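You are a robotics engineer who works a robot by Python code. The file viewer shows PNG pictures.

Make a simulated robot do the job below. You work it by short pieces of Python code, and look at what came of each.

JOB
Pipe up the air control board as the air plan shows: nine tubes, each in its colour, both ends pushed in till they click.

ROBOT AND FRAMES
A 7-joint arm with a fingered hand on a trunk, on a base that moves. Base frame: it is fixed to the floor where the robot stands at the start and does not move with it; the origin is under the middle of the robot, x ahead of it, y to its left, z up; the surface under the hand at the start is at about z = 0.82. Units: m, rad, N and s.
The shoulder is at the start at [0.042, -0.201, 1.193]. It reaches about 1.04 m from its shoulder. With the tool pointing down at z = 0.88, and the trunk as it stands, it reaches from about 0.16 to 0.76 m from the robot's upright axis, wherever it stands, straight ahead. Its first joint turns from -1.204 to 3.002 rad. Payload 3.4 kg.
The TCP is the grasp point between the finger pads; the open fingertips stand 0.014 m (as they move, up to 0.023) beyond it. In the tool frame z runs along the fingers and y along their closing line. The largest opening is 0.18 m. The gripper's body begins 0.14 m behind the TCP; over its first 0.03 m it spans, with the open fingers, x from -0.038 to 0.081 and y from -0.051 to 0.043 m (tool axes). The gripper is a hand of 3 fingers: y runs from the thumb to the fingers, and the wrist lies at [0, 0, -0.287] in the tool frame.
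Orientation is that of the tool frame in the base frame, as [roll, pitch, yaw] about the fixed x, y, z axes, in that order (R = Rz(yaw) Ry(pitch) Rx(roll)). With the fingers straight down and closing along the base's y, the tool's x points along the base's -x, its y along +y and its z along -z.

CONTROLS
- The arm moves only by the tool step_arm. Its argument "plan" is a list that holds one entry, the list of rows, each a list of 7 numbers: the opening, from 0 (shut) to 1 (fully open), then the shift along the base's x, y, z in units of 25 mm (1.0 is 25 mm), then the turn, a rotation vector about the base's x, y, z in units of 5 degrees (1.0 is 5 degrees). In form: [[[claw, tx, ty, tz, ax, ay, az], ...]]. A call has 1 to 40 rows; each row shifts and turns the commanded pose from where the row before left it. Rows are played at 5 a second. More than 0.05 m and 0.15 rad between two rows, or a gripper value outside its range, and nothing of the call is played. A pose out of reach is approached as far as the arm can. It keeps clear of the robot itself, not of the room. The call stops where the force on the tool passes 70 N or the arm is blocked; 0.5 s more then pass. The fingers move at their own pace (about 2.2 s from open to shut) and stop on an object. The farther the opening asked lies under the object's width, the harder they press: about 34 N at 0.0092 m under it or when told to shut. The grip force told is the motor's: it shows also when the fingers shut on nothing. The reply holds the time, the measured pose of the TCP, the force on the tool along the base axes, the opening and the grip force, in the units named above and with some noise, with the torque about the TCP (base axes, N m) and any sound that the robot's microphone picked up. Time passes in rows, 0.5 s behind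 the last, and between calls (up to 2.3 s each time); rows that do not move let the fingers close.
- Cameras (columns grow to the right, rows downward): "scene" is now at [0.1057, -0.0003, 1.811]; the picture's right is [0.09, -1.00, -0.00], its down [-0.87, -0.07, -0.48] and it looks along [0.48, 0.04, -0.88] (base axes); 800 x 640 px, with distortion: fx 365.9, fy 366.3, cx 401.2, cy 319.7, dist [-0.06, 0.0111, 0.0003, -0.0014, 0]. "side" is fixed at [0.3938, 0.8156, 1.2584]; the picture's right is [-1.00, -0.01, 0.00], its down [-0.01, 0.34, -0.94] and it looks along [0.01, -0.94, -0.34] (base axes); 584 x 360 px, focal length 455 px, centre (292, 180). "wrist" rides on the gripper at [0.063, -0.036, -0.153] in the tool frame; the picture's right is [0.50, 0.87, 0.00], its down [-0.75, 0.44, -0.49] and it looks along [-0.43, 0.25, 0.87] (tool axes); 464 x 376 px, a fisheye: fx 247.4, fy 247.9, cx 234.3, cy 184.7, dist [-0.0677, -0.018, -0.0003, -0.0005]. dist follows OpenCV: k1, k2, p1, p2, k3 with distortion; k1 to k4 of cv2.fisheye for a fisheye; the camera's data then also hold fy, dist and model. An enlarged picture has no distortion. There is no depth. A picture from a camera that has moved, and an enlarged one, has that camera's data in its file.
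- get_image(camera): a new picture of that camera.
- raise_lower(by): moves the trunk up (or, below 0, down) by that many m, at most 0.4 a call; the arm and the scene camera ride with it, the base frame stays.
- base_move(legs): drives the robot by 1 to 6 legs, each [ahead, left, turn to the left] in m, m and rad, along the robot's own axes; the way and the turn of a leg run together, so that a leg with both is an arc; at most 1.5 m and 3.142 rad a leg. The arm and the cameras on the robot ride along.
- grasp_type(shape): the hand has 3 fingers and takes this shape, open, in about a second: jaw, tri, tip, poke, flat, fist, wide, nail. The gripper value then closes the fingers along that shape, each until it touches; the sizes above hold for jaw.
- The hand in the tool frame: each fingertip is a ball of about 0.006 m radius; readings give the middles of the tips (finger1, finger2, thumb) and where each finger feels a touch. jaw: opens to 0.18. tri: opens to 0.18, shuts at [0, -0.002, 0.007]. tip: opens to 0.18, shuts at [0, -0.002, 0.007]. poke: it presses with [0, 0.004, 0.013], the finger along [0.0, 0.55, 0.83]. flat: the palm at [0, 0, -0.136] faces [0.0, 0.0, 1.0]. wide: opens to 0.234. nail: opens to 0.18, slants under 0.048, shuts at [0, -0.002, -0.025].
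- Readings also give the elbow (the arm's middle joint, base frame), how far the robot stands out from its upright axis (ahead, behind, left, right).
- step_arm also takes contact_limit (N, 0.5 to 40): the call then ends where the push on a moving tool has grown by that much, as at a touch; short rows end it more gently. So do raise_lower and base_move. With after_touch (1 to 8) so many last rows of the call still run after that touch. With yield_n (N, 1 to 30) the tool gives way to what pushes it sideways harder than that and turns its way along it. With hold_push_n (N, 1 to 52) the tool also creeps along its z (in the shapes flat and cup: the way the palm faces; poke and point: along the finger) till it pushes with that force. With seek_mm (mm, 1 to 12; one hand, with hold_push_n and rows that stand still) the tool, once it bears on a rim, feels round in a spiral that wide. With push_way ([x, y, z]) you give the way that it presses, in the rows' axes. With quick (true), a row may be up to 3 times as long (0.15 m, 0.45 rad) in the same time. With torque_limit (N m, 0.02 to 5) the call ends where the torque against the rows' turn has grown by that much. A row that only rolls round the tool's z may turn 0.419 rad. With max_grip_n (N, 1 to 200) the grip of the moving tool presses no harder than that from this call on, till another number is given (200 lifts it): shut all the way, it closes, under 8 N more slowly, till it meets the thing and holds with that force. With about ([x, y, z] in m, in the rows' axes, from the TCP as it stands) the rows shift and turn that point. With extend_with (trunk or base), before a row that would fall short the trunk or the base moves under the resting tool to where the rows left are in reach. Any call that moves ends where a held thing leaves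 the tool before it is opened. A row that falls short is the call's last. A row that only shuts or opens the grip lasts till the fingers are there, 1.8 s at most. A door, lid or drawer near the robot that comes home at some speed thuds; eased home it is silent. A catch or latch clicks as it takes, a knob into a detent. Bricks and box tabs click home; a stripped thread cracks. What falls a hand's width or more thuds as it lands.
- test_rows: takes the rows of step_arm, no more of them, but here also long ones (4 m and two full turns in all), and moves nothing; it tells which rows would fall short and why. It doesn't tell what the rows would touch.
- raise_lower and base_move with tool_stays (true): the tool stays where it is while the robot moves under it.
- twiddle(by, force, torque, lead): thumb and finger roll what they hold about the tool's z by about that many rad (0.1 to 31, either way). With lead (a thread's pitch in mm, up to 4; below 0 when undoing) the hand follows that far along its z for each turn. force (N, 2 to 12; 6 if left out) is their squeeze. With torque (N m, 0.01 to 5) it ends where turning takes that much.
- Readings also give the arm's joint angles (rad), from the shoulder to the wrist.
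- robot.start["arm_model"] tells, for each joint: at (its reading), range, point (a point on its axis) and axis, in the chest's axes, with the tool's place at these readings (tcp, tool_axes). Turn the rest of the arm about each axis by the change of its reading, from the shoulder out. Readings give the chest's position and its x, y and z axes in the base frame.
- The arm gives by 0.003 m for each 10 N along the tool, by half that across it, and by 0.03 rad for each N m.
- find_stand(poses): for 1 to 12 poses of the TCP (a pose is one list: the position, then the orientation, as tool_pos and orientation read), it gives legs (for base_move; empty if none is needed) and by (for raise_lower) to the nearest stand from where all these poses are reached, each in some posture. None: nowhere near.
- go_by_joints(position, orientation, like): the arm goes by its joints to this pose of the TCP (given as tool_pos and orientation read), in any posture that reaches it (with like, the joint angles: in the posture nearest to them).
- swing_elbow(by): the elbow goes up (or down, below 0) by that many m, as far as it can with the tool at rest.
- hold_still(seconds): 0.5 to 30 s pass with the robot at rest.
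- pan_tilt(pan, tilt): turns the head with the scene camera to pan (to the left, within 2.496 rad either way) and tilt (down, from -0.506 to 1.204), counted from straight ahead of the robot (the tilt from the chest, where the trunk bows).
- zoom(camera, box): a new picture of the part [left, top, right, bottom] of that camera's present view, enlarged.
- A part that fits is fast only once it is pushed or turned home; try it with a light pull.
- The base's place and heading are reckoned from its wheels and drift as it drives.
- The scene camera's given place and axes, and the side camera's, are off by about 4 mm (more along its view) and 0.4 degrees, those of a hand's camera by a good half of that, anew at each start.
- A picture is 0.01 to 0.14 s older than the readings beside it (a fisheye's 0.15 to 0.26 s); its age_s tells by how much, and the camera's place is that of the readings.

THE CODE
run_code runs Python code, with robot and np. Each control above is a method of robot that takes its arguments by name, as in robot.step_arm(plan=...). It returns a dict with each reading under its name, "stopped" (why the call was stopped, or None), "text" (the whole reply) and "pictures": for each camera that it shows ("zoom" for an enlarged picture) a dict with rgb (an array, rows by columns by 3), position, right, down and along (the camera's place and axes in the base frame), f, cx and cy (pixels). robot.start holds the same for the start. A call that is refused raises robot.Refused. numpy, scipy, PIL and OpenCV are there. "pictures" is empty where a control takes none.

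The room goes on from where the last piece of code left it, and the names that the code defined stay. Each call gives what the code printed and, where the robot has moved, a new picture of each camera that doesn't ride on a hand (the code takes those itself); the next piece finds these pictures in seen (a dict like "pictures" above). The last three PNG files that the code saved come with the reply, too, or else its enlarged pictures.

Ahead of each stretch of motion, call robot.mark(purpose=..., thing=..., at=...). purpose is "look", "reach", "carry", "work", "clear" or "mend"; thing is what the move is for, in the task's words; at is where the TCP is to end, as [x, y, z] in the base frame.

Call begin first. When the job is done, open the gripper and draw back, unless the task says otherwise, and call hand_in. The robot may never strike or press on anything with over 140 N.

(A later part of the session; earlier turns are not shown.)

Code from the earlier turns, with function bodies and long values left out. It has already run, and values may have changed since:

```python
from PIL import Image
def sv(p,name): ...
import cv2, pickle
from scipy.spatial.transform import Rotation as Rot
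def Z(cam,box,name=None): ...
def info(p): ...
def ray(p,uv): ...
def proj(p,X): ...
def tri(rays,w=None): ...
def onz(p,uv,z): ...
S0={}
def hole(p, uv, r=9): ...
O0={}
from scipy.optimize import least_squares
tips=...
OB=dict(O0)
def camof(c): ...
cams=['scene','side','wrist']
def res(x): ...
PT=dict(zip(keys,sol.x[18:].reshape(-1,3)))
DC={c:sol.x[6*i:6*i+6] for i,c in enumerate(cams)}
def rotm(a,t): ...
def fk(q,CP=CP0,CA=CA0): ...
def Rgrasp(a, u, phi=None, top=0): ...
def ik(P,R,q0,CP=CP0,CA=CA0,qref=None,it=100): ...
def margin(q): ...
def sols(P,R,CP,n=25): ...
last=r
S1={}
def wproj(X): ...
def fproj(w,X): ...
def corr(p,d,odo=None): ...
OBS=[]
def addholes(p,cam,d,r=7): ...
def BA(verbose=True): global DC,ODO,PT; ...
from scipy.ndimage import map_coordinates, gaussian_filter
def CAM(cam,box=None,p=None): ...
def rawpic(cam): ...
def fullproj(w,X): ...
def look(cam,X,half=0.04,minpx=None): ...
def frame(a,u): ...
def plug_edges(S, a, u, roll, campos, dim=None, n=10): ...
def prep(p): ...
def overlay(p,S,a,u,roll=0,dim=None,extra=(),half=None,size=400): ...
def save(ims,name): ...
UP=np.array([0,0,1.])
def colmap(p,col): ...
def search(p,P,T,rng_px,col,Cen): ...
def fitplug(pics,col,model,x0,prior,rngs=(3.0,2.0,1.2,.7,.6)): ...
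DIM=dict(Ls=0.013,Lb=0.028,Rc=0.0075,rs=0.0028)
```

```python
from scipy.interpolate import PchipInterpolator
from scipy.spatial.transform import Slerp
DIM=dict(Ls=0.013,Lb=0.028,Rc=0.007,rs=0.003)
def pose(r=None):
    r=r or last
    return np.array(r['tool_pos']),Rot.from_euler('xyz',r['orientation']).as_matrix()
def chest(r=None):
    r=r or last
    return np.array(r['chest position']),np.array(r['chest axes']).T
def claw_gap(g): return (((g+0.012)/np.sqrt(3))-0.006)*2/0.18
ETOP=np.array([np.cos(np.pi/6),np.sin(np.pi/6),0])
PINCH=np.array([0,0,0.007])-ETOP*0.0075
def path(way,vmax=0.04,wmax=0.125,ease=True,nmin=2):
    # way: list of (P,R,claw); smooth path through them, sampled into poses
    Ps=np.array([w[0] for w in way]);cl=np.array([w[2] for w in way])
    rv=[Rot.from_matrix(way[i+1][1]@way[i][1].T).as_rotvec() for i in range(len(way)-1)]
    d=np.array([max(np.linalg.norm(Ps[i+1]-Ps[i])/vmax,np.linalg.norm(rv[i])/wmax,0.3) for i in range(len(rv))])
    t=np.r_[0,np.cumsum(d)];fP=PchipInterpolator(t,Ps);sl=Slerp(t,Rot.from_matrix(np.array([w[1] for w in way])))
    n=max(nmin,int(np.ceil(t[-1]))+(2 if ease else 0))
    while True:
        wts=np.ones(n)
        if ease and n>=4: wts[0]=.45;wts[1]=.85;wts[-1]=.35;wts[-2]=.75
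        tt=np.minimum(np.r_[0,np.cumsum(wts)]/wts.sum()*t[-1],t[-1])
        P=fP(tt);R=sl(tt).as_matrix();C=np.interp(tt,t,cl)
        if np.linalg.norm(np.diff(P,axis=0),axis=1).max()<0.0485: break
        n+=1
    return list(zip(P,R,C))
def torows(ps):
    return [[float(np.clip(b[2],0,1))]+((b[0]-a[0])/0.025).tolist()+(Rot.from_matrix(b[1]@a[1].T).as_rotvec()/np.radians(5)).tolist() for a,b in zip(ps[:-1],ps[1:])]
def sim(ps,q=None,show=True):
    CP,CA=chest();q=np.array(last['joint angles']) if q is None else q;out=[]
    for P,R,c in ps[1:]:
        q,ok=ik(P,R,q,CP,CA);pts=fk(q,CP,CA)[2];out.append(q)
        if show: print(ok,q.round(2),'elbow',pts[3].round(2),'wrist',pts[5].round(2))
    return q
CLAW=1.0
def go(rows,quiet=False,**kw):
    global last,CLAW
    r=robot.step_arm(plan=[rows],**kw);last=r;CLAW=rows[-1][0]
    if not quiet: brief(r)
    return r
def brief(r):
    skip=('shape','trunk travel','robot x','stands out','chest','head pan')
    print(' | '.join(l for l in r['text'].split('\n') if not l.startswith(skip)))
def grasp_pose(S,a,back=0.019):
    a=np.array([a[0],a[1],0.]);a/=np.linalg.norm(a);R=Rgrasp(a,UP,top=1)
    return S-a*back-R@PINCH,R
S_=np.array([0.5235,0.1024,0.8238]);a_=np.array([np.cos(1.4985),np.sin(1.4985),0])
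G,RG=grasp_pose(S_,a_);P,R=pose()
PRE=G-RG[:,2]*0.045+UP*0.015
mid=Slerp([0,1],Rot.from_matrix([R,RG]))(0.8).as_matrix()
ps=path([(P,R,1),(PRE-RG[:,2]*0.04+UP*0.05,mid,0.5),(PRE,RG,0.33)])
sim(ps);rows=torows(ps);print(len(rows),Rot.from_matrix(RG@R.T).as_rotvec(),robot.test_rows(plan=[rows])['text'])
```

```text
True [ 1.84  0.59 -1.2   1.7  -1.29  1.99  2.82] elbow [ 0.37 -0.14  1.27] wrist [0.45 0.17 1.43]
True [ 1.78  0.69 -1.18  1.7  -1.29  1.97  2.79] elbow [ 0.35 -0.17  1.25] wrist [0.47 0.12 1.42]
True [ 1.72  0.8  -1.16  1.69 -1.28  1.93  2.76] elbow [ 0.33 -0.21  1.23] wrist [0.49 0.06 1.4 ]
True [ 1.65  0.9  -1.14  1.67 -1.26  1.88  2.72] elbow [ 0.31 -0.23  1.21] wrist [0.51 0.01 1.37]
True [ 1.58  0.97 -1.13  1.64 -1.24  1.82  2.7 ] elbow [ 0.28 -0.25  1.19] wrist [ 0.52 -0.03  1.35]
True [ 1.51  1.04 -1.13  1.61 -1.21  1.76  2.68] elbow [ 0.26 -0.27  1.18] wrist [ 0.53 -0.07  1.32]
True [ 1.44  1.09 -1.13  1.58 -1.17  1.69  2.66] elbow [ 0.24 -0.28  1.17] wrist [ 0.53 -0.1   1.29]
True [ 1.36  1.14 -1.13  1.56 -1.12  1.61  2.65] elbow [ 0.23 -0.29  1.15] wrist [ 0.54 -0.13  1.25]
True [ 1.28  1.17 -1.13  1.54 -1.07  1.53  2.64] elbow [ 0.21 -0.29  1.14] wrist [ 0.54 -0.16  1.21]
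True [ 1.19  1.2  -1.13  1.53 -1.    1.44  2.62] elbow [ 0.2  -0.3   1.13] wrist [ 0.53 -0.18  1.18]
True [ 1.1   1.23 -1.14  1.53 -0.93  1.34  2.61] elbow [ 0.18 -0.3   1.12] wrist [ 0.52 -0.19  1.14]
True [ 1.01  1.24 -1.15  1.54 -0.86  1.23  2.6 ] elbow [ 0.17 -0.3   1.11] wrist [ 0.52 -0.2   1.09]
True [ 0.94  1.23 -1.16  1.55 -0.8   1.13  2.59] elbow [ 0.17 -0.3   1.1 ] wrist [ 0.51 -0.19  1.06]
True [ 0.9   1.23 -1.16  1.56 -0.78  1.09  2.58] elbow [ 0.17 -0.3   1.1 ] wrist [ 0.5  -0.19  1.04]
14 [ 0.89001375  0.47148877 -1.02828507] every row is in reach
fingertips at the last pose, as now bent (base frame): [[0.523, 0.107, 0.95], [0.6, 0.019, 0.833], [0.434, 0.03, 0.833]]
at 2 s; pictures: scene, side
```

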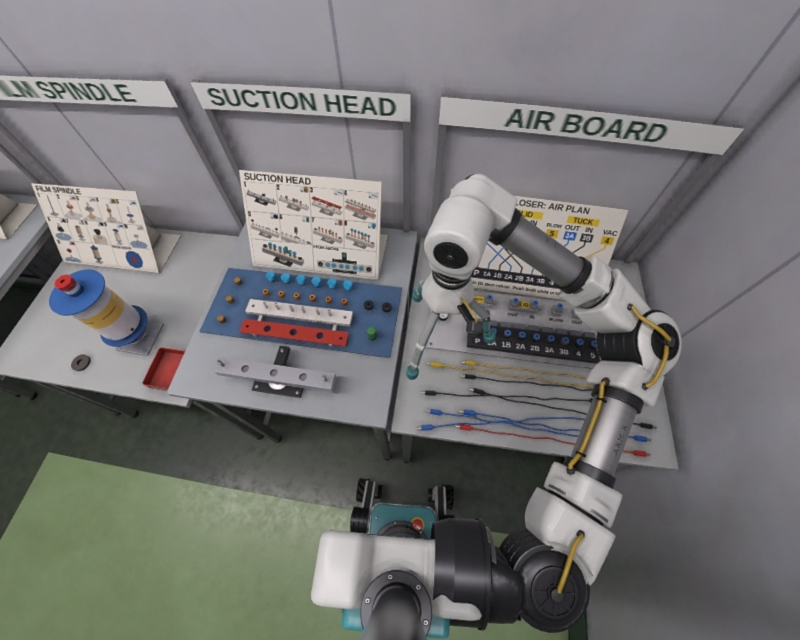

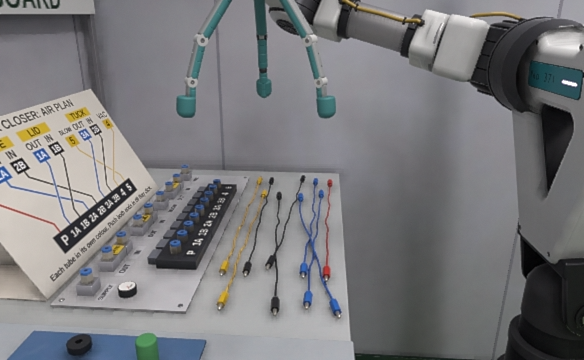

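```python
robot.mark(purpose='reach',thing='yellow tube, left end',at=G.round(4).tolist())
r=go(rows);print(PRE,Rot.from_matrix(pose()[1]@RG.T).as_rotvec())
pw=look('wrist',S_,0.05);sv(pw,'a.png')
psd=look('side',S_+[0,-0.04,0.04],0.13);sv(psd,'b.png')
sv(rawpic('wrist'),'c.png')
```

```text
time_s: 6.6 | tool_pos: [0.5187, 0.0465, 0.8789] | orientation: [2.525, -0.786, 2.288] | ft_force: [-0.1, -0.4, 0.7] | ft_torque: [-0.02, -0.01, 0.0] | gripper_width: 0.0592 | finger_force: 0.0 | fingertips: [[0.0315, 0.0171, 0.0072], [-0.0309, 0.0176, 0.0071], [-0.0001, -0.0362, 0.0071]] | joint angles: [1.265, 1.271, -1.62, 1.613, -0.632, 0.99, 2.505] | elbow: [0.1775, -0.3073, 1.1354] | joints allow a turn about the tool's z of: [0.524, -5.76]
[0.51936146 0.04525558 0.87476962] [-0.00363269  0.00012636  0.00331432]
at 7 s; pictures: scene, side, a.png, b.png, c.png
```

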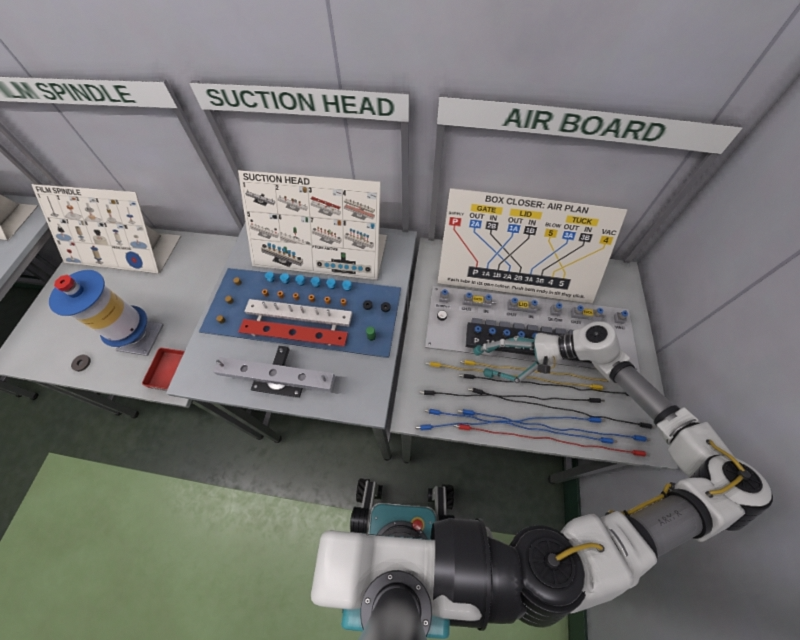

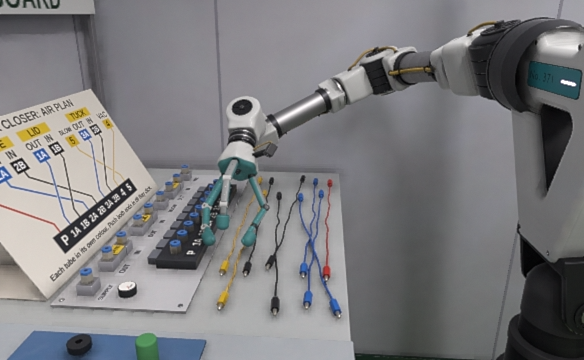

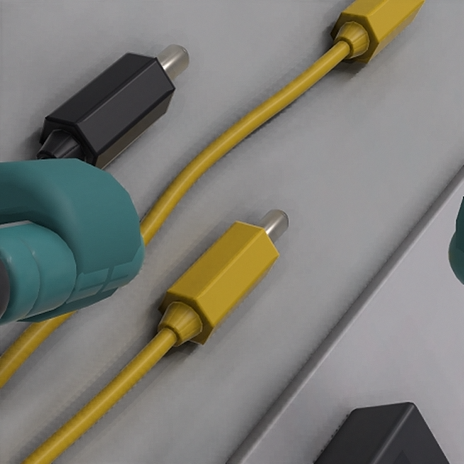

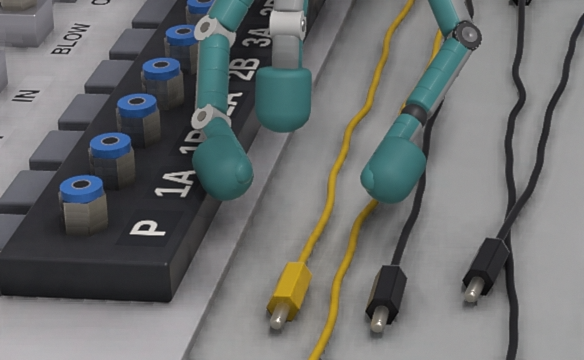

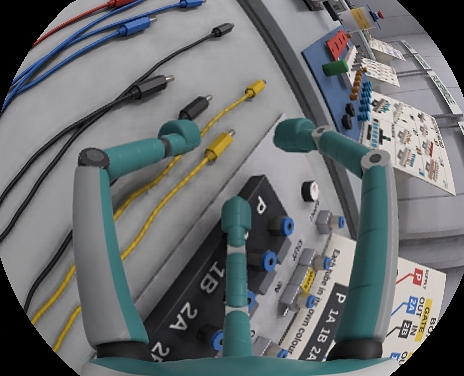

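```python
print(r['text'])
w=rawpic('wrist');print(info(w))
P,R=pose();print('cam in tool',R.T@(w['position']-P))
FT=np.array(r['fingertips'])@R.T+P;print(FT)
def ballov(p,Xs,rad=0.006,size=500,half=0.05,cen=None):
    cen=np.mean(Xs,0) if cen is None else cen
    c=proj(p,cen);h=half*p['f']/((cen-p['position'])@p['along']);k=size/(2*h)
    M=np.array([[k,0,size/2-k*c[0]],[0,k,size/2-k*c[1]]]);im=cv2.warpAffine(p['rgb'],M,(size,size),flags=cv2.INTER_CUBIC)
    for X in Xs:
        v=X-p['position'];v/=np.linalg.norm(v);e1=np.cross(v,[.3,.5,.8]);e1/=np.linalg.norm(e1);e2=np.cross(v,e1)
        for t in np.arange(0,6.28,.35): cv2.circle(im,tuple((M@np.r_[proj(p,X+rad*(np.cos(t)*e1+np.sin(t)*e2)),1]).round().astype(int).tolist()),1,(255,0,255),-1)
    return im
ps_=look('side',FT.mean(0),0.06);pc_=look('scene',FT.mean(0),0.06)
save([ballov(ps_,FT,size=600),ballov(pc_,FT,size=600)],'a.png')
save([ballov(look('wrist',X,0.025),[X],half=0.022,size=400) for X in FT],'b.png')
def holeov(p,names,size=None):
    im=p['rgb'].copy()
    for k in names:
        cv2.drawMarker(im,tuple(proj(p,PT[k]).round().astype(int).tolist()),(255,0,255),cv2.MARKER_CROSS,8,1)
    return im
FIT=list(O0)
pw2=look('wrist',PT['P'],0.06);pw3=look('wrist',PT['GO'],0.08)
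save([holeov(pw2,FIT),holeov(pw3,FIT),overlay(pw,S_,a_,UP,size=464)],'c.png')
```

```text
time_s: 6.6
tool_pos: [0.5187, 0.0465, 0.8789]
orientation: [2.525, -0.786, 2.288]
ft_force: [-0.1, -0.4, 0.7]
ft_torque: [-0.02, -0.01, 0.0]
gripper_width: 0.0592
finger_force: 0.0
shape: jaw
fingertips: [[0.0315, 0.0171, 0.0072], [-0.0309, 0.0176, 0.0071], [-0.0001, -0.0362, 0.0071]]
joint angles: [1.265, 1.271, -1.62, 1.613, -0.632, 0.99, 2.505]
elbow: [0.1775, -0.3073, 1.1354]
joints allow a turn about the tool's z of: [0.524, -5.76]
trunk travel left (down, up): [-0.3, 0.242]
robot x, y, heading: [0.0009, 0.2513, -0.001]
stands out: [0.584, 0.264, 0.258, 0.632]
chest position: [0.0265, 0.2441, 1.1944]
chest axes: [[0.9972, -0.0004, -0.075], [0.0008, 1.0, 0.0058], [0.075, -0.0059, 0.9972]]
head pan, tilt: [0.086, 1.066]
{'position': array([ 0.4501, -0.0529,  0.9961]), 'right': array([0.5324, 0.4634, 0.7083]), 'down': array([ 0.7081, -0.7023, -0.0727]), 'along': array([ 0.4638,  0.5403, -0.7022]), 'f': 247.4, 'cx': 234.3, 'cy': 184.7, 'fy': 247.9, 'dist': array([-0.0677, -0.018 , -0.0003, -0.0005]), 'model': 'fisheye', 'age_s': 0.231}
cam in tool [ 0.06184737 -0.03538757 -0.1524624 ]
[[0.51958736 0.07304243 0.90402394]
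 [0.54900762 0.03984138 0.8601359 ]
 [0.48715391 0.04398409 0.85994283]]
at 7 s; pictures: a.png, b.png, c.png
```

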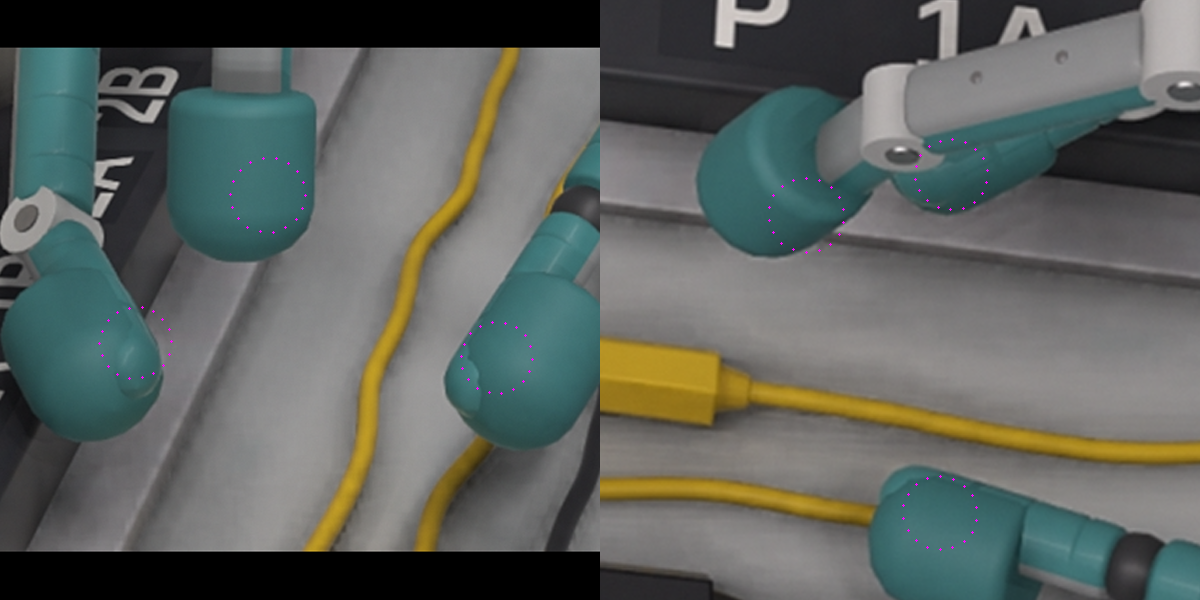

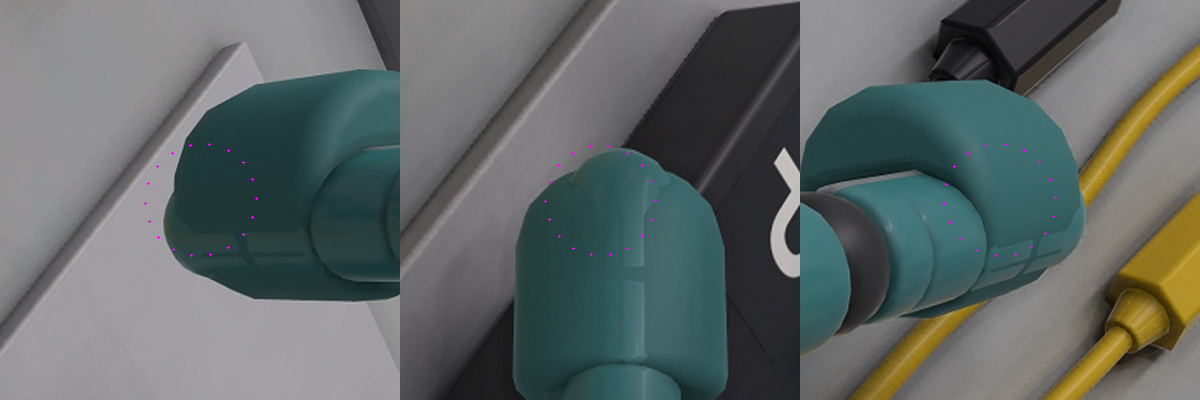

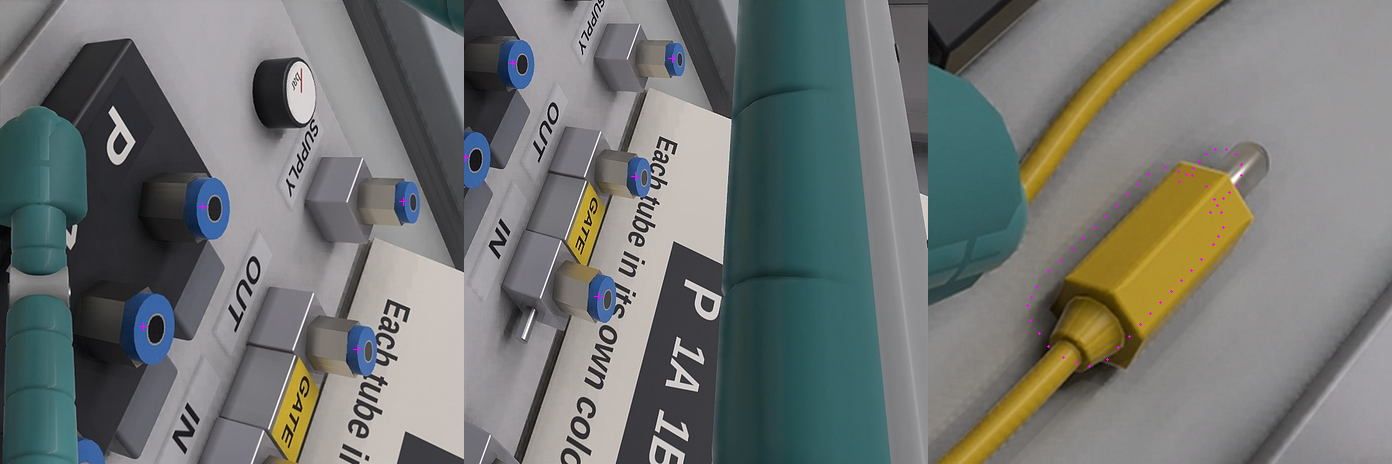

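```python
for i in range(3):
    g=robot.get_image(camera='wrist');print(g['text'][:200],g['pictures']['wrist']['position'],g['pictures']['wrist']['along'])
print(info(rawpic('scene')))
for i in range(2):
    h=robot.hold_still(seconds=0.5);brief(h);print(h['robot x, y, heading'],h['chest position'],rawpic('wrist')['position'],rawpic('scene')['position'])
last=h
print(fk(np.array(h['joint angles']),*chest(h))[0])
pb_=look('scene',PT['GO']*0.5+PT['P']*0.5,0.13);save([holeov(pb_,FIT)],'a.png')
```

```text
taken [ 0.4501 -0.0529  0.9961] [ 0.4638  0.5403 -0.7022]
taken [ 0.4501 -0.0529  0.9961] [ 0.4638  0.5403 -0.7022]
taken [ 0.4501 -0.0529  0.9961] [ 0.4638  0.5403 -0.7022]
{'position': array([0.1058, 0.2461, 1.8107]), 'right': array([ 0.0844, -0.9964, -0.006 ]), 'down': array([-0.8739, -0.0711, -0.4809]), 'along': array([ 0.4787,  0.0459, -0.8768]), 'f': 365.9, 'cx': 401.2, 'cy': 319.7, 'fy': 366.3, 'dist': array([-0.06  ,  0.0111,  0.0003, -0.0014,  0.    ]), 'model': 'radial', 'age_s': 0.027}
time_s: 7.1 | tool_pos: [0.5187, 0.0466, 0.8791] | orientation: [2.525, -0.786, 2.288] | ft_force: [0.0, 0.0, -1.2] | mean force: [-0.15, 0.18, -0.16] | ft_torque: [0.01, 0.01, -0.02] | gripper_width: 0.0592 | finger_force: 0.1 | fingertips: [[0.0315, 0.0171, 0.0072], [-0.0309, 0.0176, 0.0071], [-0.0001, -0.0362, 0.0071]] | joint angles: [1.265, 1.271, -1.618, 1.613, -0.632, 0.99, 2.506] | elbow: [0.1775, -0.3073, 1.1354]
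[0.0009, 0.2513, -0.001] [0.0265, 0.2441, 1.1944] [ 0.4501 -0.0529  0.9962] [0.1058 0.2461 1.8107]
time_s: 7.6 | tool_pos: [0.5188, 0.0465, 0.879] | orientation: [2.525, -0.786, 2.288] | ft_force: [0.0, 0.5, 0.1] | mean force: [0.09, 0.29, 0.12] | ft_torque: [0.03, 0.02, -0.02] | gripper_width: 0.0592 | finger_force: 0.1 | fingertips: [[0.0315, 0.0171, 0.0072], [-0.0309, 0.0176, 0.0071], [-0.0001, -0.0362, 0.0071]] | joint angles: [1.265, 1.271, -1.618, 1.613, -0.632, 0.99, 2.505] | elbow: [0.1775, -0.3073, 1.1354]
[0.0009, 0.2513, -0.001] [0.0266, 0.2441, 1.1944] [ 0.4502 -0.0529  0.9962] [0.1058 0.2462 1.8107]
[0.51678679 0.04894506 0.88281074]
at 8 s; pictures: scene, side, a.png
```

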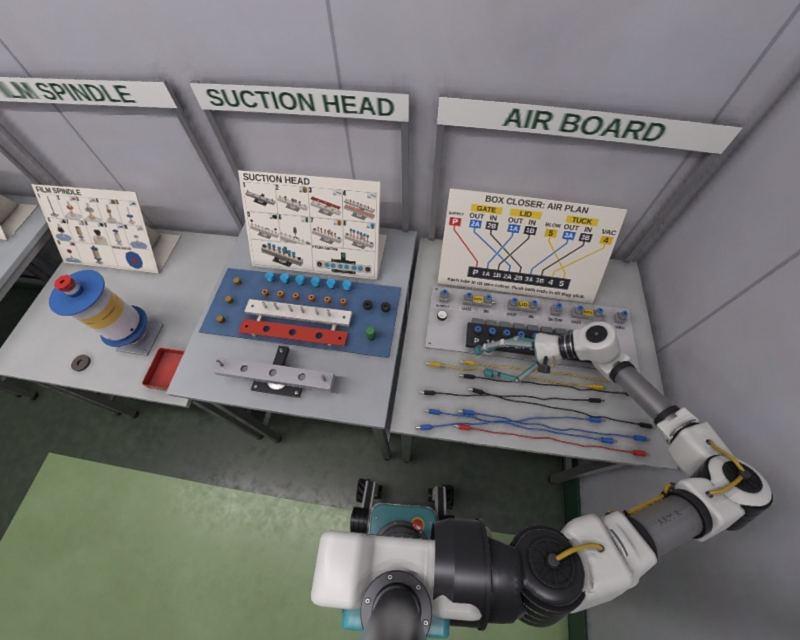

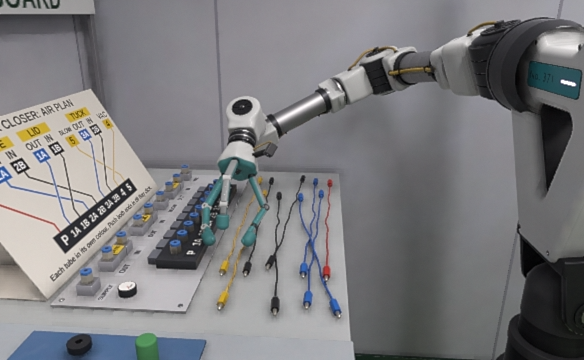

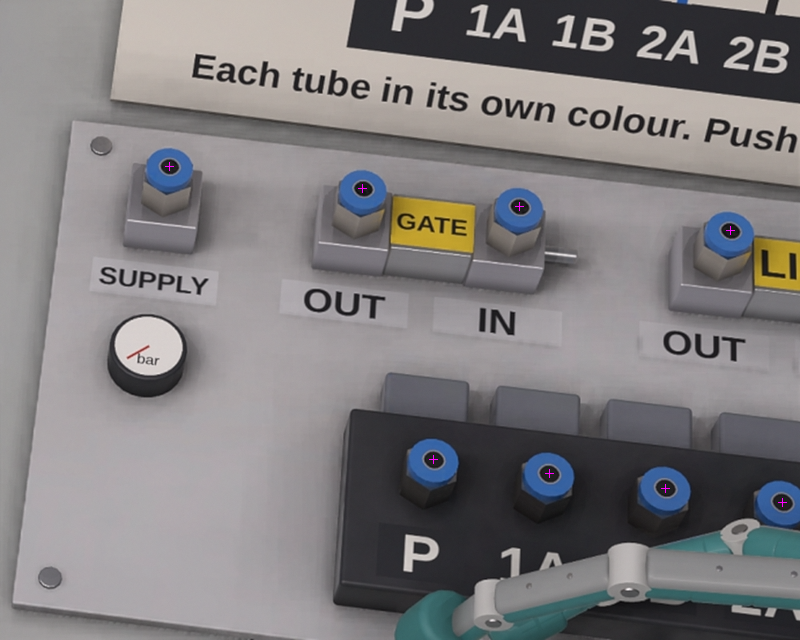

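```python
for rr,pp in ((robot.start,S0['w1']),(last,rawpic('wrist'))):
    P,R=pose(rr);print(R.T@(pp['position']-P),(R.T@np.c_[pp['right'],pp['down'],pp['along']]).round(4).tolist())
pf1=[look('wrist',X,0.018) for X in FT];save([p['rgb'] for p in pf1],'a.png')
ps2=look('side',FT[1:].mean(0),0.05);save([cv2.resize(ps2['rgb'],None,fx=2,fy=2,interpolation=cv2.INTER_CUBIC)],'b.png')
for p,X in zip(pf1,FT): print(proj(p,X),0.006*p['f']/((X-p['position'])@p['along']))
print(proj(ps2,FT)*2,0.012*ps2['f']/((FT[1]-ps2['position'])@ps2['along']))
```

```text
[ 0.06083107 -0.03434621 -0.15145963] [[0.5003, -0.754, -0.4257], [0.8658, 0.4353, 0.2466], [-0.0006, -0.4921, 0.8706]]
[ 0.06184737 -0.03538757 -0.1524624 ] [[0.5007, -0.7543, -0.4245], [0.8655, 0.436, 0.2462], [-0.0008, -0.4908, 0.8714]]
[219.34600821 244.93240221] 63.03328123429738
[232.28460022 228.85603092] 54.278014954106105
[244.71605441 245.01411722] 62.9387704872576
[[515.50185403 137.69409101]
 [326.62683997 348.9659975 ]
 [842.45760397 370.33022089]] 50.42079237986349
at 8 s; pictures: a.png, b.png
```

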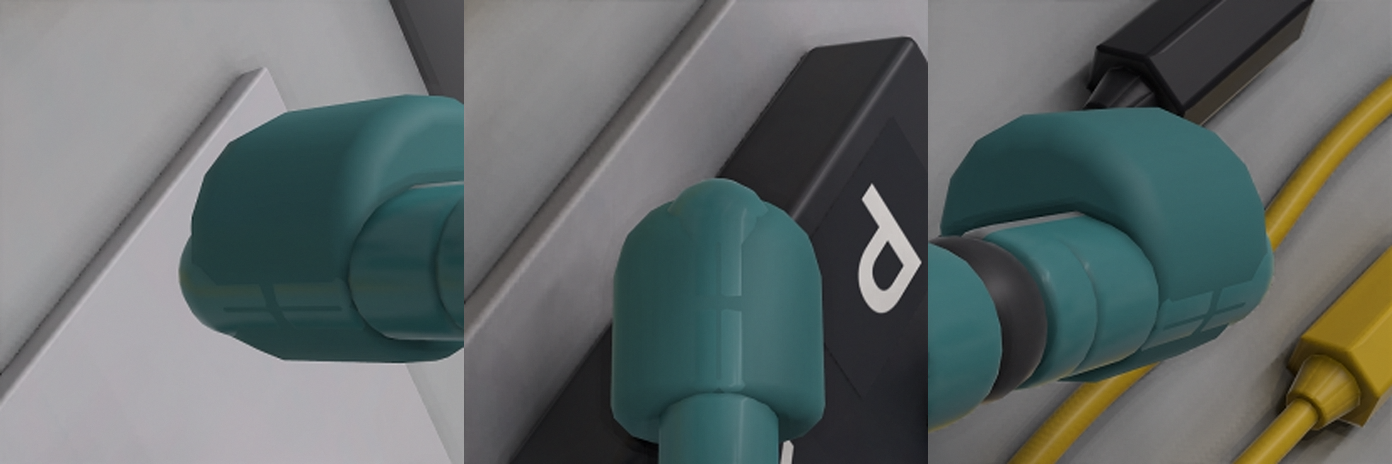

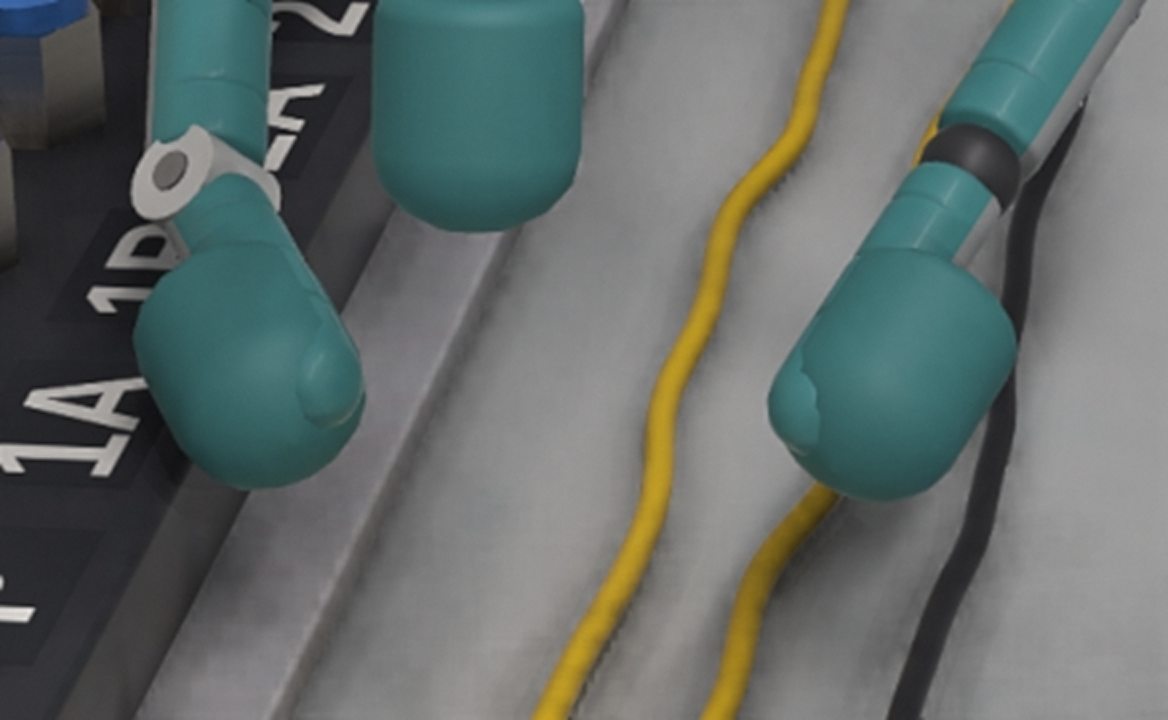

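```python
def rawof(p):
    # undo the correction of a corrected picture
    d=DC[p['cam']];q=dict(p);A=np.c_[p['right'],p['down'],p['along']];pos=p['position']
    if p['cam']=='side':
        Ro=rotm([0,0,1],ODO[2]);pos=Ro.T@(pos-[ODO[0],ODO[1],0]);A=Ro.T@A
    A=A@Rot.from_rotvec(d[3:]).as_matrix().T;q['position']=pos-A@d[:3];q['right'],q['down'],q['along']=A.T
    return q
addholes(rawof(pw2),'wrist',{'P':(214,207),'1A':(156,328),'GO':(368,351),'SUP':(411,202)},r=14)
addholes(rawof(pw3),'wrist',{'GI':(607-464,299),'GO':(645-464,177),'SUP':(679-464,59)},r=10)
addholes(rawof(pb_),'scene',{k:proj(pb_,PT[k]) for k in ('SUP','GO','GI','LO','P','1A','1B')})
pwr=rawof(pw)
HOBS=[]
P,R=pose();Ft=np.array(last['fingertips'])
for i,uv in enumerate([(242,270),(254,232),(284,268)]): HOBS.append((P,R,Ft[i],rawof(pf1[i]),np.array(uv,float),'wrist',4.))
for i,uv in ((1,(309,385)),(2,(824,407))): HOBS.append((P,R,Ft[i],rawof(ps2),np.array(uv,float)/2,'side',2.))
def BA(verbose=True):
    global PT,DC,ODO,SHR
    keys=list(PT);ix={k:i for i,k in enumerate(keys)}
    def res(x):
        D={c:x[6*i:6*i+6] for i,c in enumerate(cams)};odo=x[18:21];X=x[22:].reshape(-1,3);r=[];cache={}
        for k,p,uv,cam,old,s in OBS:
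            if id(p) not in cache: cache[id(p)]=corr(p,D[cam],odo if (old or cam=='side') else None)
            r+=list((proj(cache[id(p)],X[ix[k]])-uv)/(s*(2 if old and cam=='wrist' else 1)))
        for P,R,ft,p,uv,cam,s in HOBS:
            e=np.r_[ft[:2]/np.linalg.norm(ft[:2]),0]
            r+=list((proj(corr(p,D[cam],odo if cam=='side' else None),P+R@(ft-e*x[21]))-uv)/s)
        for c,s in zip(cams,(1,1,.55)):
            r+=list(D[c][:3]/(0.003*s))+list(D[c][3:]/(0.005*s))
        r+=list(odo/[0.01,0.01,0.02])+[x[21]/0.001]
        zz=np.array([P[2] for k,P in zip(keys,X) if k in O0]); r+=list((zz-zz.mean())/0.0002)
        zz=np.array([P[2] for k,P in zip(keys,X) if k in tips and k[:3]!='scr']); r+=list((zz-zz.mean())/0.0005)
        return np.array(r)
    sol=least_squares(res,np.r_[np.zeros(22),np.array([PT[k] for k in keys]).ravel()],x_scale=0.001)
    PT=dict(zip(keys,sol.x[22:].reshape(-1,3)));DC={c:sol.x[6*i:6*i+6] for i,c in enumerate(cams)};ODO=sol.x[18:21];SHR=sol.x[21]
    cov=np.linalg.inv(sol.jac.T@sol.jac);sd=np.sqrt(np.diag(cov))
    print(sol.cost,len(sol.fun));print(sol.x[:18].reshape(3,6).round(4),ODO.round(4),SHR)
    n=2*len(OBS);print(sol.fun[n-28:n+2*len(HOBS)].round(1))
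    if verbose:
        for k in ('SUP','P','VAC','5','Y1L','RR'): print(k,PT[k].round(4),sd[22+3*ix[k]:25+3*ix[k]].round(4))
BA()
def tablefit(pics,col,S,yaw,zs=0.003,rngs=(3.0,2.0,1.2,.7,.6)):
    model=lambda x:(x[:3],[np.cos(x[3]),np.sin(x[3]),x[4]],UP,x[5],DIM)
    x,e,n=fitplug(pics,col,model,np.r_[S,yaw,0,0],np.array([.005,.005,zs,.2,.03,.06]),rngs)
    return x,e,n,[overlay(p,*model(x)) for p in pics]
S=PT['Y1L']-a_*0.013
pics=[look('scene',S),look('side',S),look('wrist',S,0.04)]
x,e,n,ims=tablefit(pics,'Y',S,1.4985);print(x.round(4),e,n);save(ims,'a.png')
```

```text
24.37333195808883 339
[[ 0.0034  0.0008  0.0026  0.0049  0.0012  0.0089]
 [ 0.002  -0.0048  0.0026  0.0011  0.0071 -0.0003]
 [-0.0027 -0.001  -0.0023 -0.0013  0.0008  0.0003]] [ 0.0004 -0.0007 -0.0019] 0.0005040694755382689
[ 0.7  0.4  1.   0.3 -0.   0.2 -0.6  0.1  0.3 -0.  -1.8  0.3 -0.3  0.2
 -0.4 -0.1 -0.3 -0.2 -0.3 -0.1 -0.1 -0.1 -0.   0.4 -0.2  0.5 -0.2  0.
 -1.5 -1.4  0.4  0.5 -0.9 -0.7  0.  -0.  -0.9 -0.4]
SUP [0.7332 0.1652 0.8687] [0.0006 0.0004 0.0003]
P [0.6119 0.0666 0.8685] [0.0004 0.0004 0.0003]
VAC [ 0.6967 -0.3814  0.8686] [0.001  0.0011 0.0004]
5 [ 0.5896 -0.2671  0.8686] [0.0008 0.0009 0.0004]
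Y1L [0.5221 0.1136 0.8285] [0.0006 0.0006 0.0007]
RR [ 0.295  -0.3837  0.8285] [0.0012 0.0013 0.0007]
[ 0.5216  0.1002  0.8274  1.4914 -0.0034 -0.0239] 0.19 [35, 34, 30]
at 8 s; pictures: a.png
```

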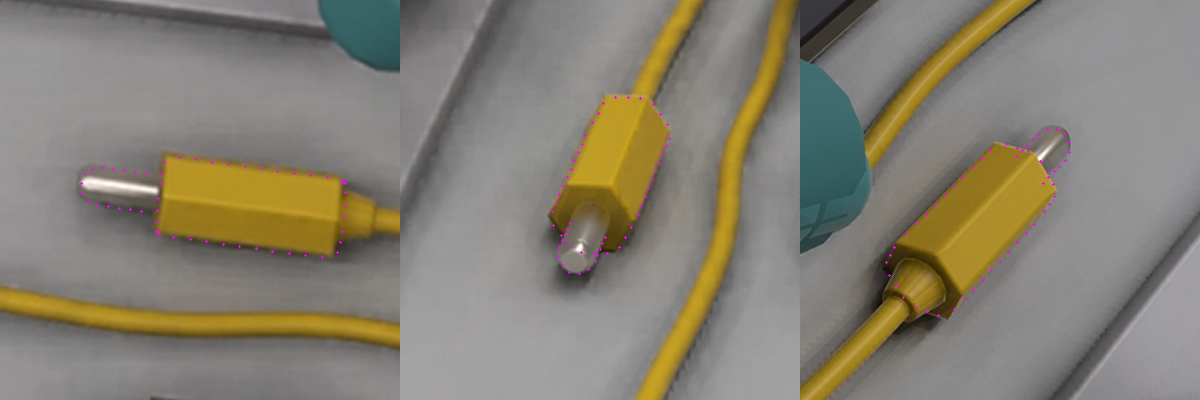

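```python
S_=x[:3].copy();a_=np.array([np.cos(x[3]),np.sin(x[3]),0])
G,RG=grasp_pose(S_,a_);P,R=pose()
c1=claw_gap(0.024)
ps=path([(P,R,CLAW),(G+UP*0.018-a_*0.008,RG,c1),(G+UP*0.007,RG,c1)],vmax=0.014)
rows=torows(ps);print(len(rows))
robot.mark(purpose='reach',thing='yellow tube, left plug',at=G.round(4).tolist())
r=go(rows);print(G,pose()[0]-G)
def tipsW(r=None):
    r=r or last;P,R=pose(r);return np.array(r['fingertips'])@R.T+P
print(tipsW())
def three(X,name,half=0.035,balls=True):
    ims=[]
    for c in('scene','side','wrist'):
        p=look(c,X,half+0.005);ims.append(ballov(p,tipsW() if balls else [],half=half,cen=np.array(X),size=460))
    save(ims,name)
three(S_-a_*0.012,'a.png')
```

```text
6
time_s: 9.4 | tool_pos: [0.5188, 0.0805, 0.8452] | orientation: [2.514, -0.791, 2.274] | ft_force: [-3.6, -1.3, 3.7] | ft_torque: [-0.21, -0.23, -0.23] | gripper_width: 0.0295 | finger_force: 0.1 | fingertips: [[0.0172, 0.0102, 0.0073], [-0.016, 0.0092, 0.0067], [0.0007, -0.0212, 0.0078]] | touch: [-, [-0.0497, 0.0296, -0.045], -] | joint angles: [1.201, 1.22, -1.63, 1.637, -0.632, 0.869, 2.494] | elbow: [0.1871, -0.2957, 1.1193] | joints allow a turn about the tool's z of: [0.524, -5.76]
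[0.51999061 0.07980017 0.83757901] [-0.00119061  0.00069983  0.00762099]
[[0.52058368 0.09779231 0.85748677]
 [0.53474661 0.07928985 0.83380829]
 [0.5002588  0.08291655 0.83250535]]
at 9 s; pictures: scene, side, a.png
```

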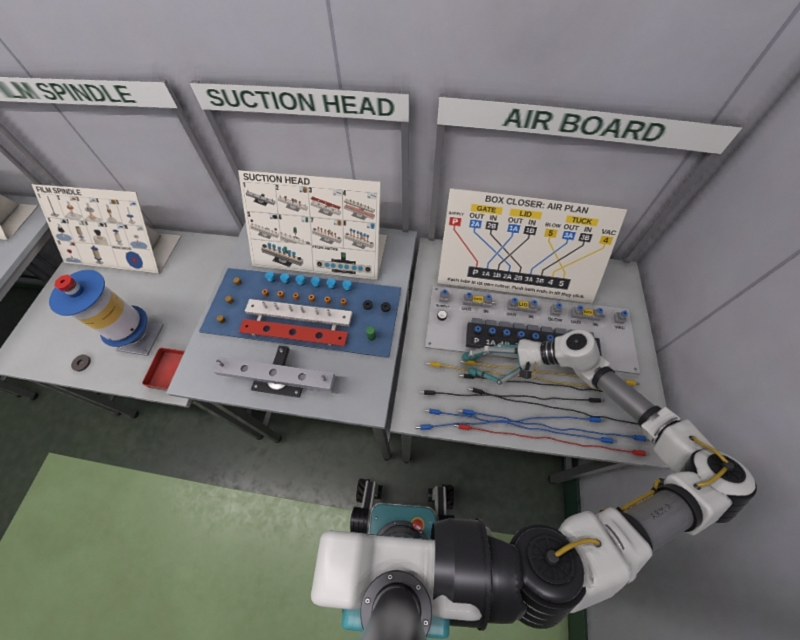

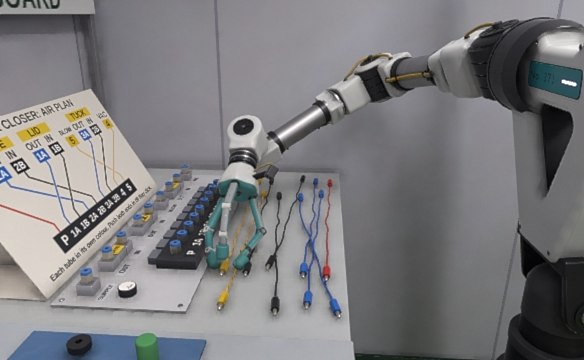

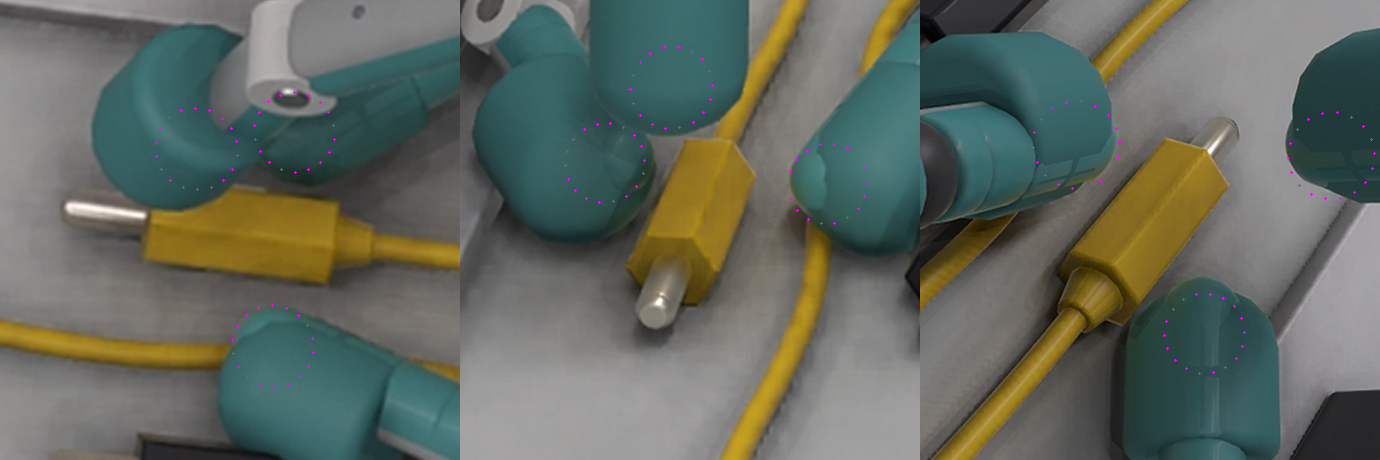

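```python
P,R=pose();print('touch',P+R@np.array([-0.0497,0.0296,-0.045]))
cen=P-R[:,2]*0.05
p1=look('scene',cen,0.11);p2=look('side',cen,0.12);sv(p1,'a.png');save([cv2.resize(p2['rgb'],None,fx=2,fy=2,interpolation=cv2.INTER_CUBIC)],'b.png')
pm=corr(S1['scB'],DC['scene'])
for z in (0.8465,0.8485,0.8505): print([onz(pm,uv,z).round(4) for uv in [(9,364),(740,452)]])
pm=corr(S0['scL'],DC['scene'],ODO);pm2=corr(S0['sd2'],DC['side'],ODO)
print('corner top',tri([ray(pm,(237,457)),ray(pm2,(531,150))]),'bottom',tri([ray(pm,(238,474)),ray(pm2,(529,180))]))
```

```text
touch [0.56425927 0.02306754 0.84769335]
[array([0.5707, 0.0998, 0.8465]), array([ 0.5483, -0.2709,  0.8465])]
[array([0.5697, 0.1001, 0.8485]), array([ 0.5474, -0.2698,  0.8485])]
[array([0.5688, 0.1004, 0.8505]), array([ 0.5465, -0.2687,  0.8505])]
corner top (array([0.56899201, 0.09724104, 0.84644186]), [np.float64(0.0010795397454592764), np.float64(0.001079539745459369)]) bottom (array([0.57010824, 0.0977741 , 0.82920167]), [np.float64(3.142006970651293e-05), np.float64(3.142006970664502e-05)])
at 9 s; pictures: a.png, b.png
```

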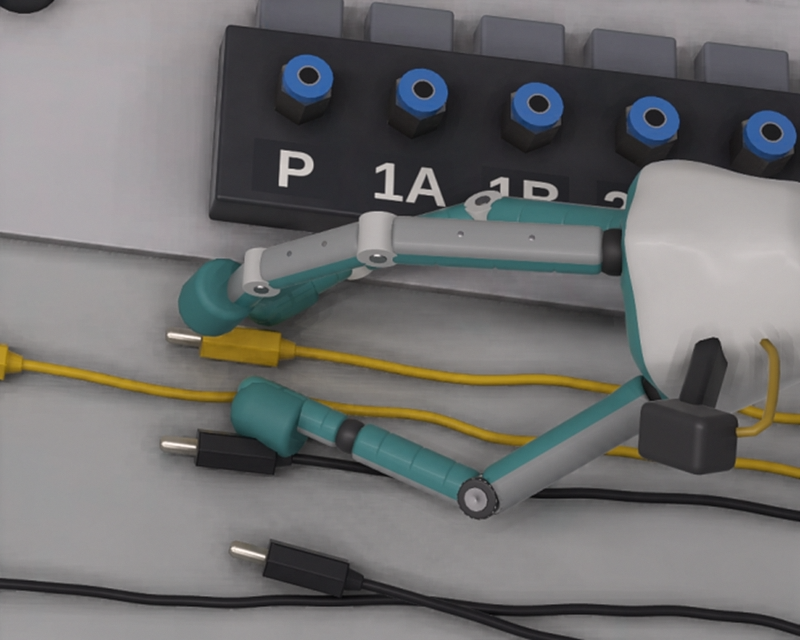

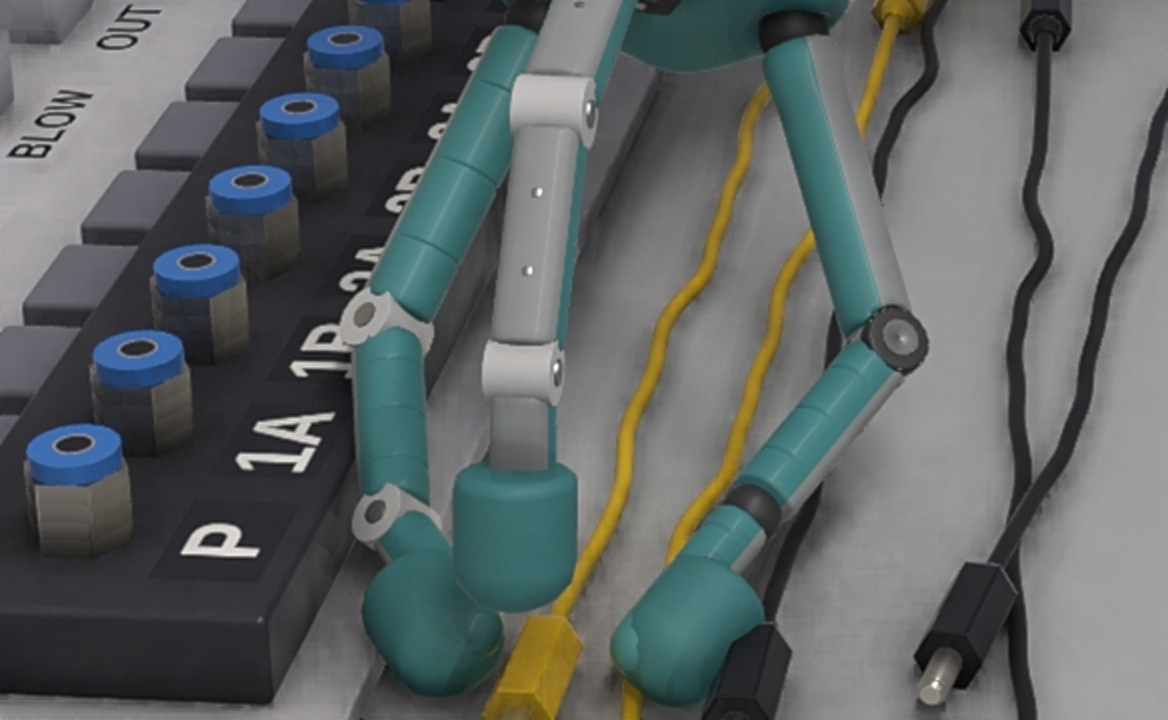

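```python
P,R=pose()
for nm,u1,u2 in [('th knuckle',(478,497),(893,338)),('f1 knuckle',(377,238),(553,105)),('f1 distal',(258,270),(523,372)),('th distal',(348,435),(750,508)),('f1 base',(612,252),None),('th base',(652,383),(795,28))]:
    if u2 is None: continue
    X,e=tri([ray(p1,u1),ray(p2,np.array(u2)/2)]);t=R.T@(X-P);print(nm,t.round(4),'r',np.hypot(*t[:2]).round(4),np.round(e,4))
```

```text
th knuckle [ 0.0071 -0.0627 -0.072 ] r 0.0631 [0.0002 0.0002]
f1 knuckle [ 0.0555  0.0306 -0.0708] r 0.0633 [0.0002 0.0002]
f1 distal [ 0.0428  0.0236 -0.0208] r 0.0489 [0.0004 0.0004]
th distal [ 0.0035 -0.0386 -0.027 ] r 0.0388 [0.0002 0.0002]
th base [ 0.0074 -0.03   -0.1373] r 0.0309 [0.0007 0.0007]
at 9 s; pictures: none, as the robot has not moved
```

```python
AZ=np.radians([30,150,270])
def fingers(r):
    # polylines (tool frame) of the three fingers at tip radius r
    out=[]
    for i,az in enumerate(AZ):
        e=np.array([np.cos(az),np.sin(az),0]);z=np.array([0,0,1.])
        d=r-0.020
        pts=[(r,0.007),((0.049 if i<2 else 0.039)+0.6*d,-0.021 if i<2 else -0.027),(0.063+0.2*d,-0.071),(0.031,-0.138)]
        out.append(np.array([e*a+z*b for a,b in pts]))
    return out
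def fpts(P,R,r,n=12):
    return [np.concatenate([np.linspace(f[k],f[k+1],n) for k in range(3)])@R.T+P for f in fingers(r)]
BY=PT['P']-PT['5'];BY[2]=0;BY/=np.linalg.norm(BY);BX=np.cross(BY,UP)
def bco(X): return (np.asarray(X)-PT['P'])@np.c_[BX,BY,UP]
print('corner',bco([0.5695,0.0975,0.8475]),'plate',bco(PT['scr2']),bco(PT['scr3']))
def boxd(B,lo,hi): return np.linalg.norm(np.maximum(np.maximum(np.array(lo)-B,B-np.array(hi)),0),axis=1)
def clear(P,R,r):
    out=[]
    for F in fpts(P,R,r):
        B=bco(F);dm=boxd(B,[-0.0443,-0.364,-0.05],[0.018,0.028,-0.021]);dp=boxd(B,[-0.062,-0.476,-0.05],[0.16,0.145,-0.041])
        out.append((dm.min(),dp.min(),F[8:,2].min()-0.8213))
    return np.round(out,4).tolist()
print('now',clear(P,R,0.0195))
for deg in (42,45,48,50):
    PHI=np.radians(deg);G,RG=grasp_pose(S_,a_,0.021);print(deg,clear(G,RG,0.0165),clear(G,RG,0.015))
```

```text
corner [-0.04431893  0.02803277 -0.02104809] plate [-0.04759071  0.13315317 -0.03990814] [-0.0479966  -0.46750141 -0.03940386]
now [[0.05, 0.0432, 0.065], [0.0028, 0.008, 0.0148], [0.0663, 0.0489, 0.0202]]
42 [[0.048, 0.0351, 0.054], [0.0022, 0.004, 0.011], [0.0625, 0.0448, 0.0166]] [[0.0481, 0.0346, 0.0532], [0.0026, 0.0045, 0.0114], [0.0612, 0.0435, 0.017]]
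45 [[0.048, 0.0347, 0.0531], [0.003, 0.0048, 0.0122], [0.0625, 0.0448, 0.0178]] [[0.048, 0.0342, 0.0524], [0.0035, 0.0055, 0.0125], [0.0612, 0.0435, 0.0182]]
48 [[0.048, 0.0343, 0.0521], [0.0037, 0.0056, 0.0134], [0.0625, 0.0448, 0.019]] [[0.048, 0.0338, 0.0514], [0.0044, 0.0064, 0.0137], [0.0612, 0.0435, 0.0194]]
50 [[0.048, 0.034, 0.0514], [0.0045, 0.0061, 0.0141], [0.0625, 0.0448, 0.0198]] [[0.048, 0.0335, 0.0507], [0.0052, 0.0069, 0.0145], [0.0612, 0.0435, 0.0202]]
at 9 s; pictures: none, as the robot has not moved
```

```python
CMD=(ps[-1][0].copy(),ps[-1][1].copy())
PHI=np.radians(45)
yaw=1.4914-np.radians(5);ah=np.array([np.cos(yaw),np.sin(yaw),0])
RG=Rgrasp(ah,UP,top=1);G=S_-a_*0.0215-RG@PINCH
print(clear(G,RG,0.0165))
c2=claw_gap(0.021)
ps=path([(CMD[0],CMD[1],CLAW),(G+UP*0.0045,RG,c2)],vmax=0.005,wmax=0.08,ease=False)
rows=[[c2]+q[1:] for q in torows(ps)];print(len(rows))
r=go(rows);CMD=(ps[-1][0].copy(),ps[-1][1].copy());print(pose()[0]-CMD[0],Rot.from_matrix(pose()[1]@RG.T).as_rotvec());print(tipsW())
three(S_-a_*0.012,'a.png')
```

```text
[[0.0465, 0.0334, 0.0531], [0.007, 0.0054, 0.0122], [0.0625, 0.0448, 0.0178]]
3
time_s: 10.6 | tool_pos: [0.5202, 0.0795, 0.8406] | orientation: [2.676, -0.668, 2.086] | ft_force: [1.3, 0.8, 3.4] | ft_torque: [0.0, 0.03, -0.04] | gripper_width: 0.0247 | finger_force: 0.1 | fingertips: [[0.0167, 0.0093, 0.0067], [-0.0167, 0.0094, 0.0069], [-0.0001, -0.0178, 0.0073]] | joint angles: [1.337, 1.23, -1.696, 1.723, -0.895, 0.806, 2.827] | elbow: [0.1905, -0.3038, 1.1394] | joints allow a turn about the tool's z of: [0.175, -5.934]
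[ 0.00023542  0.00041557 -0.00157338] [ 0.00853185  0.00308454 -0.00405068]
[[0.52303628 0.09746168 0.84952207]
 [0.53607077 0.0748047  0.82872849]
 [0.50482026 0.08103313 0.82914342]]
at 11 s; pictures: scene, side, a.png
```

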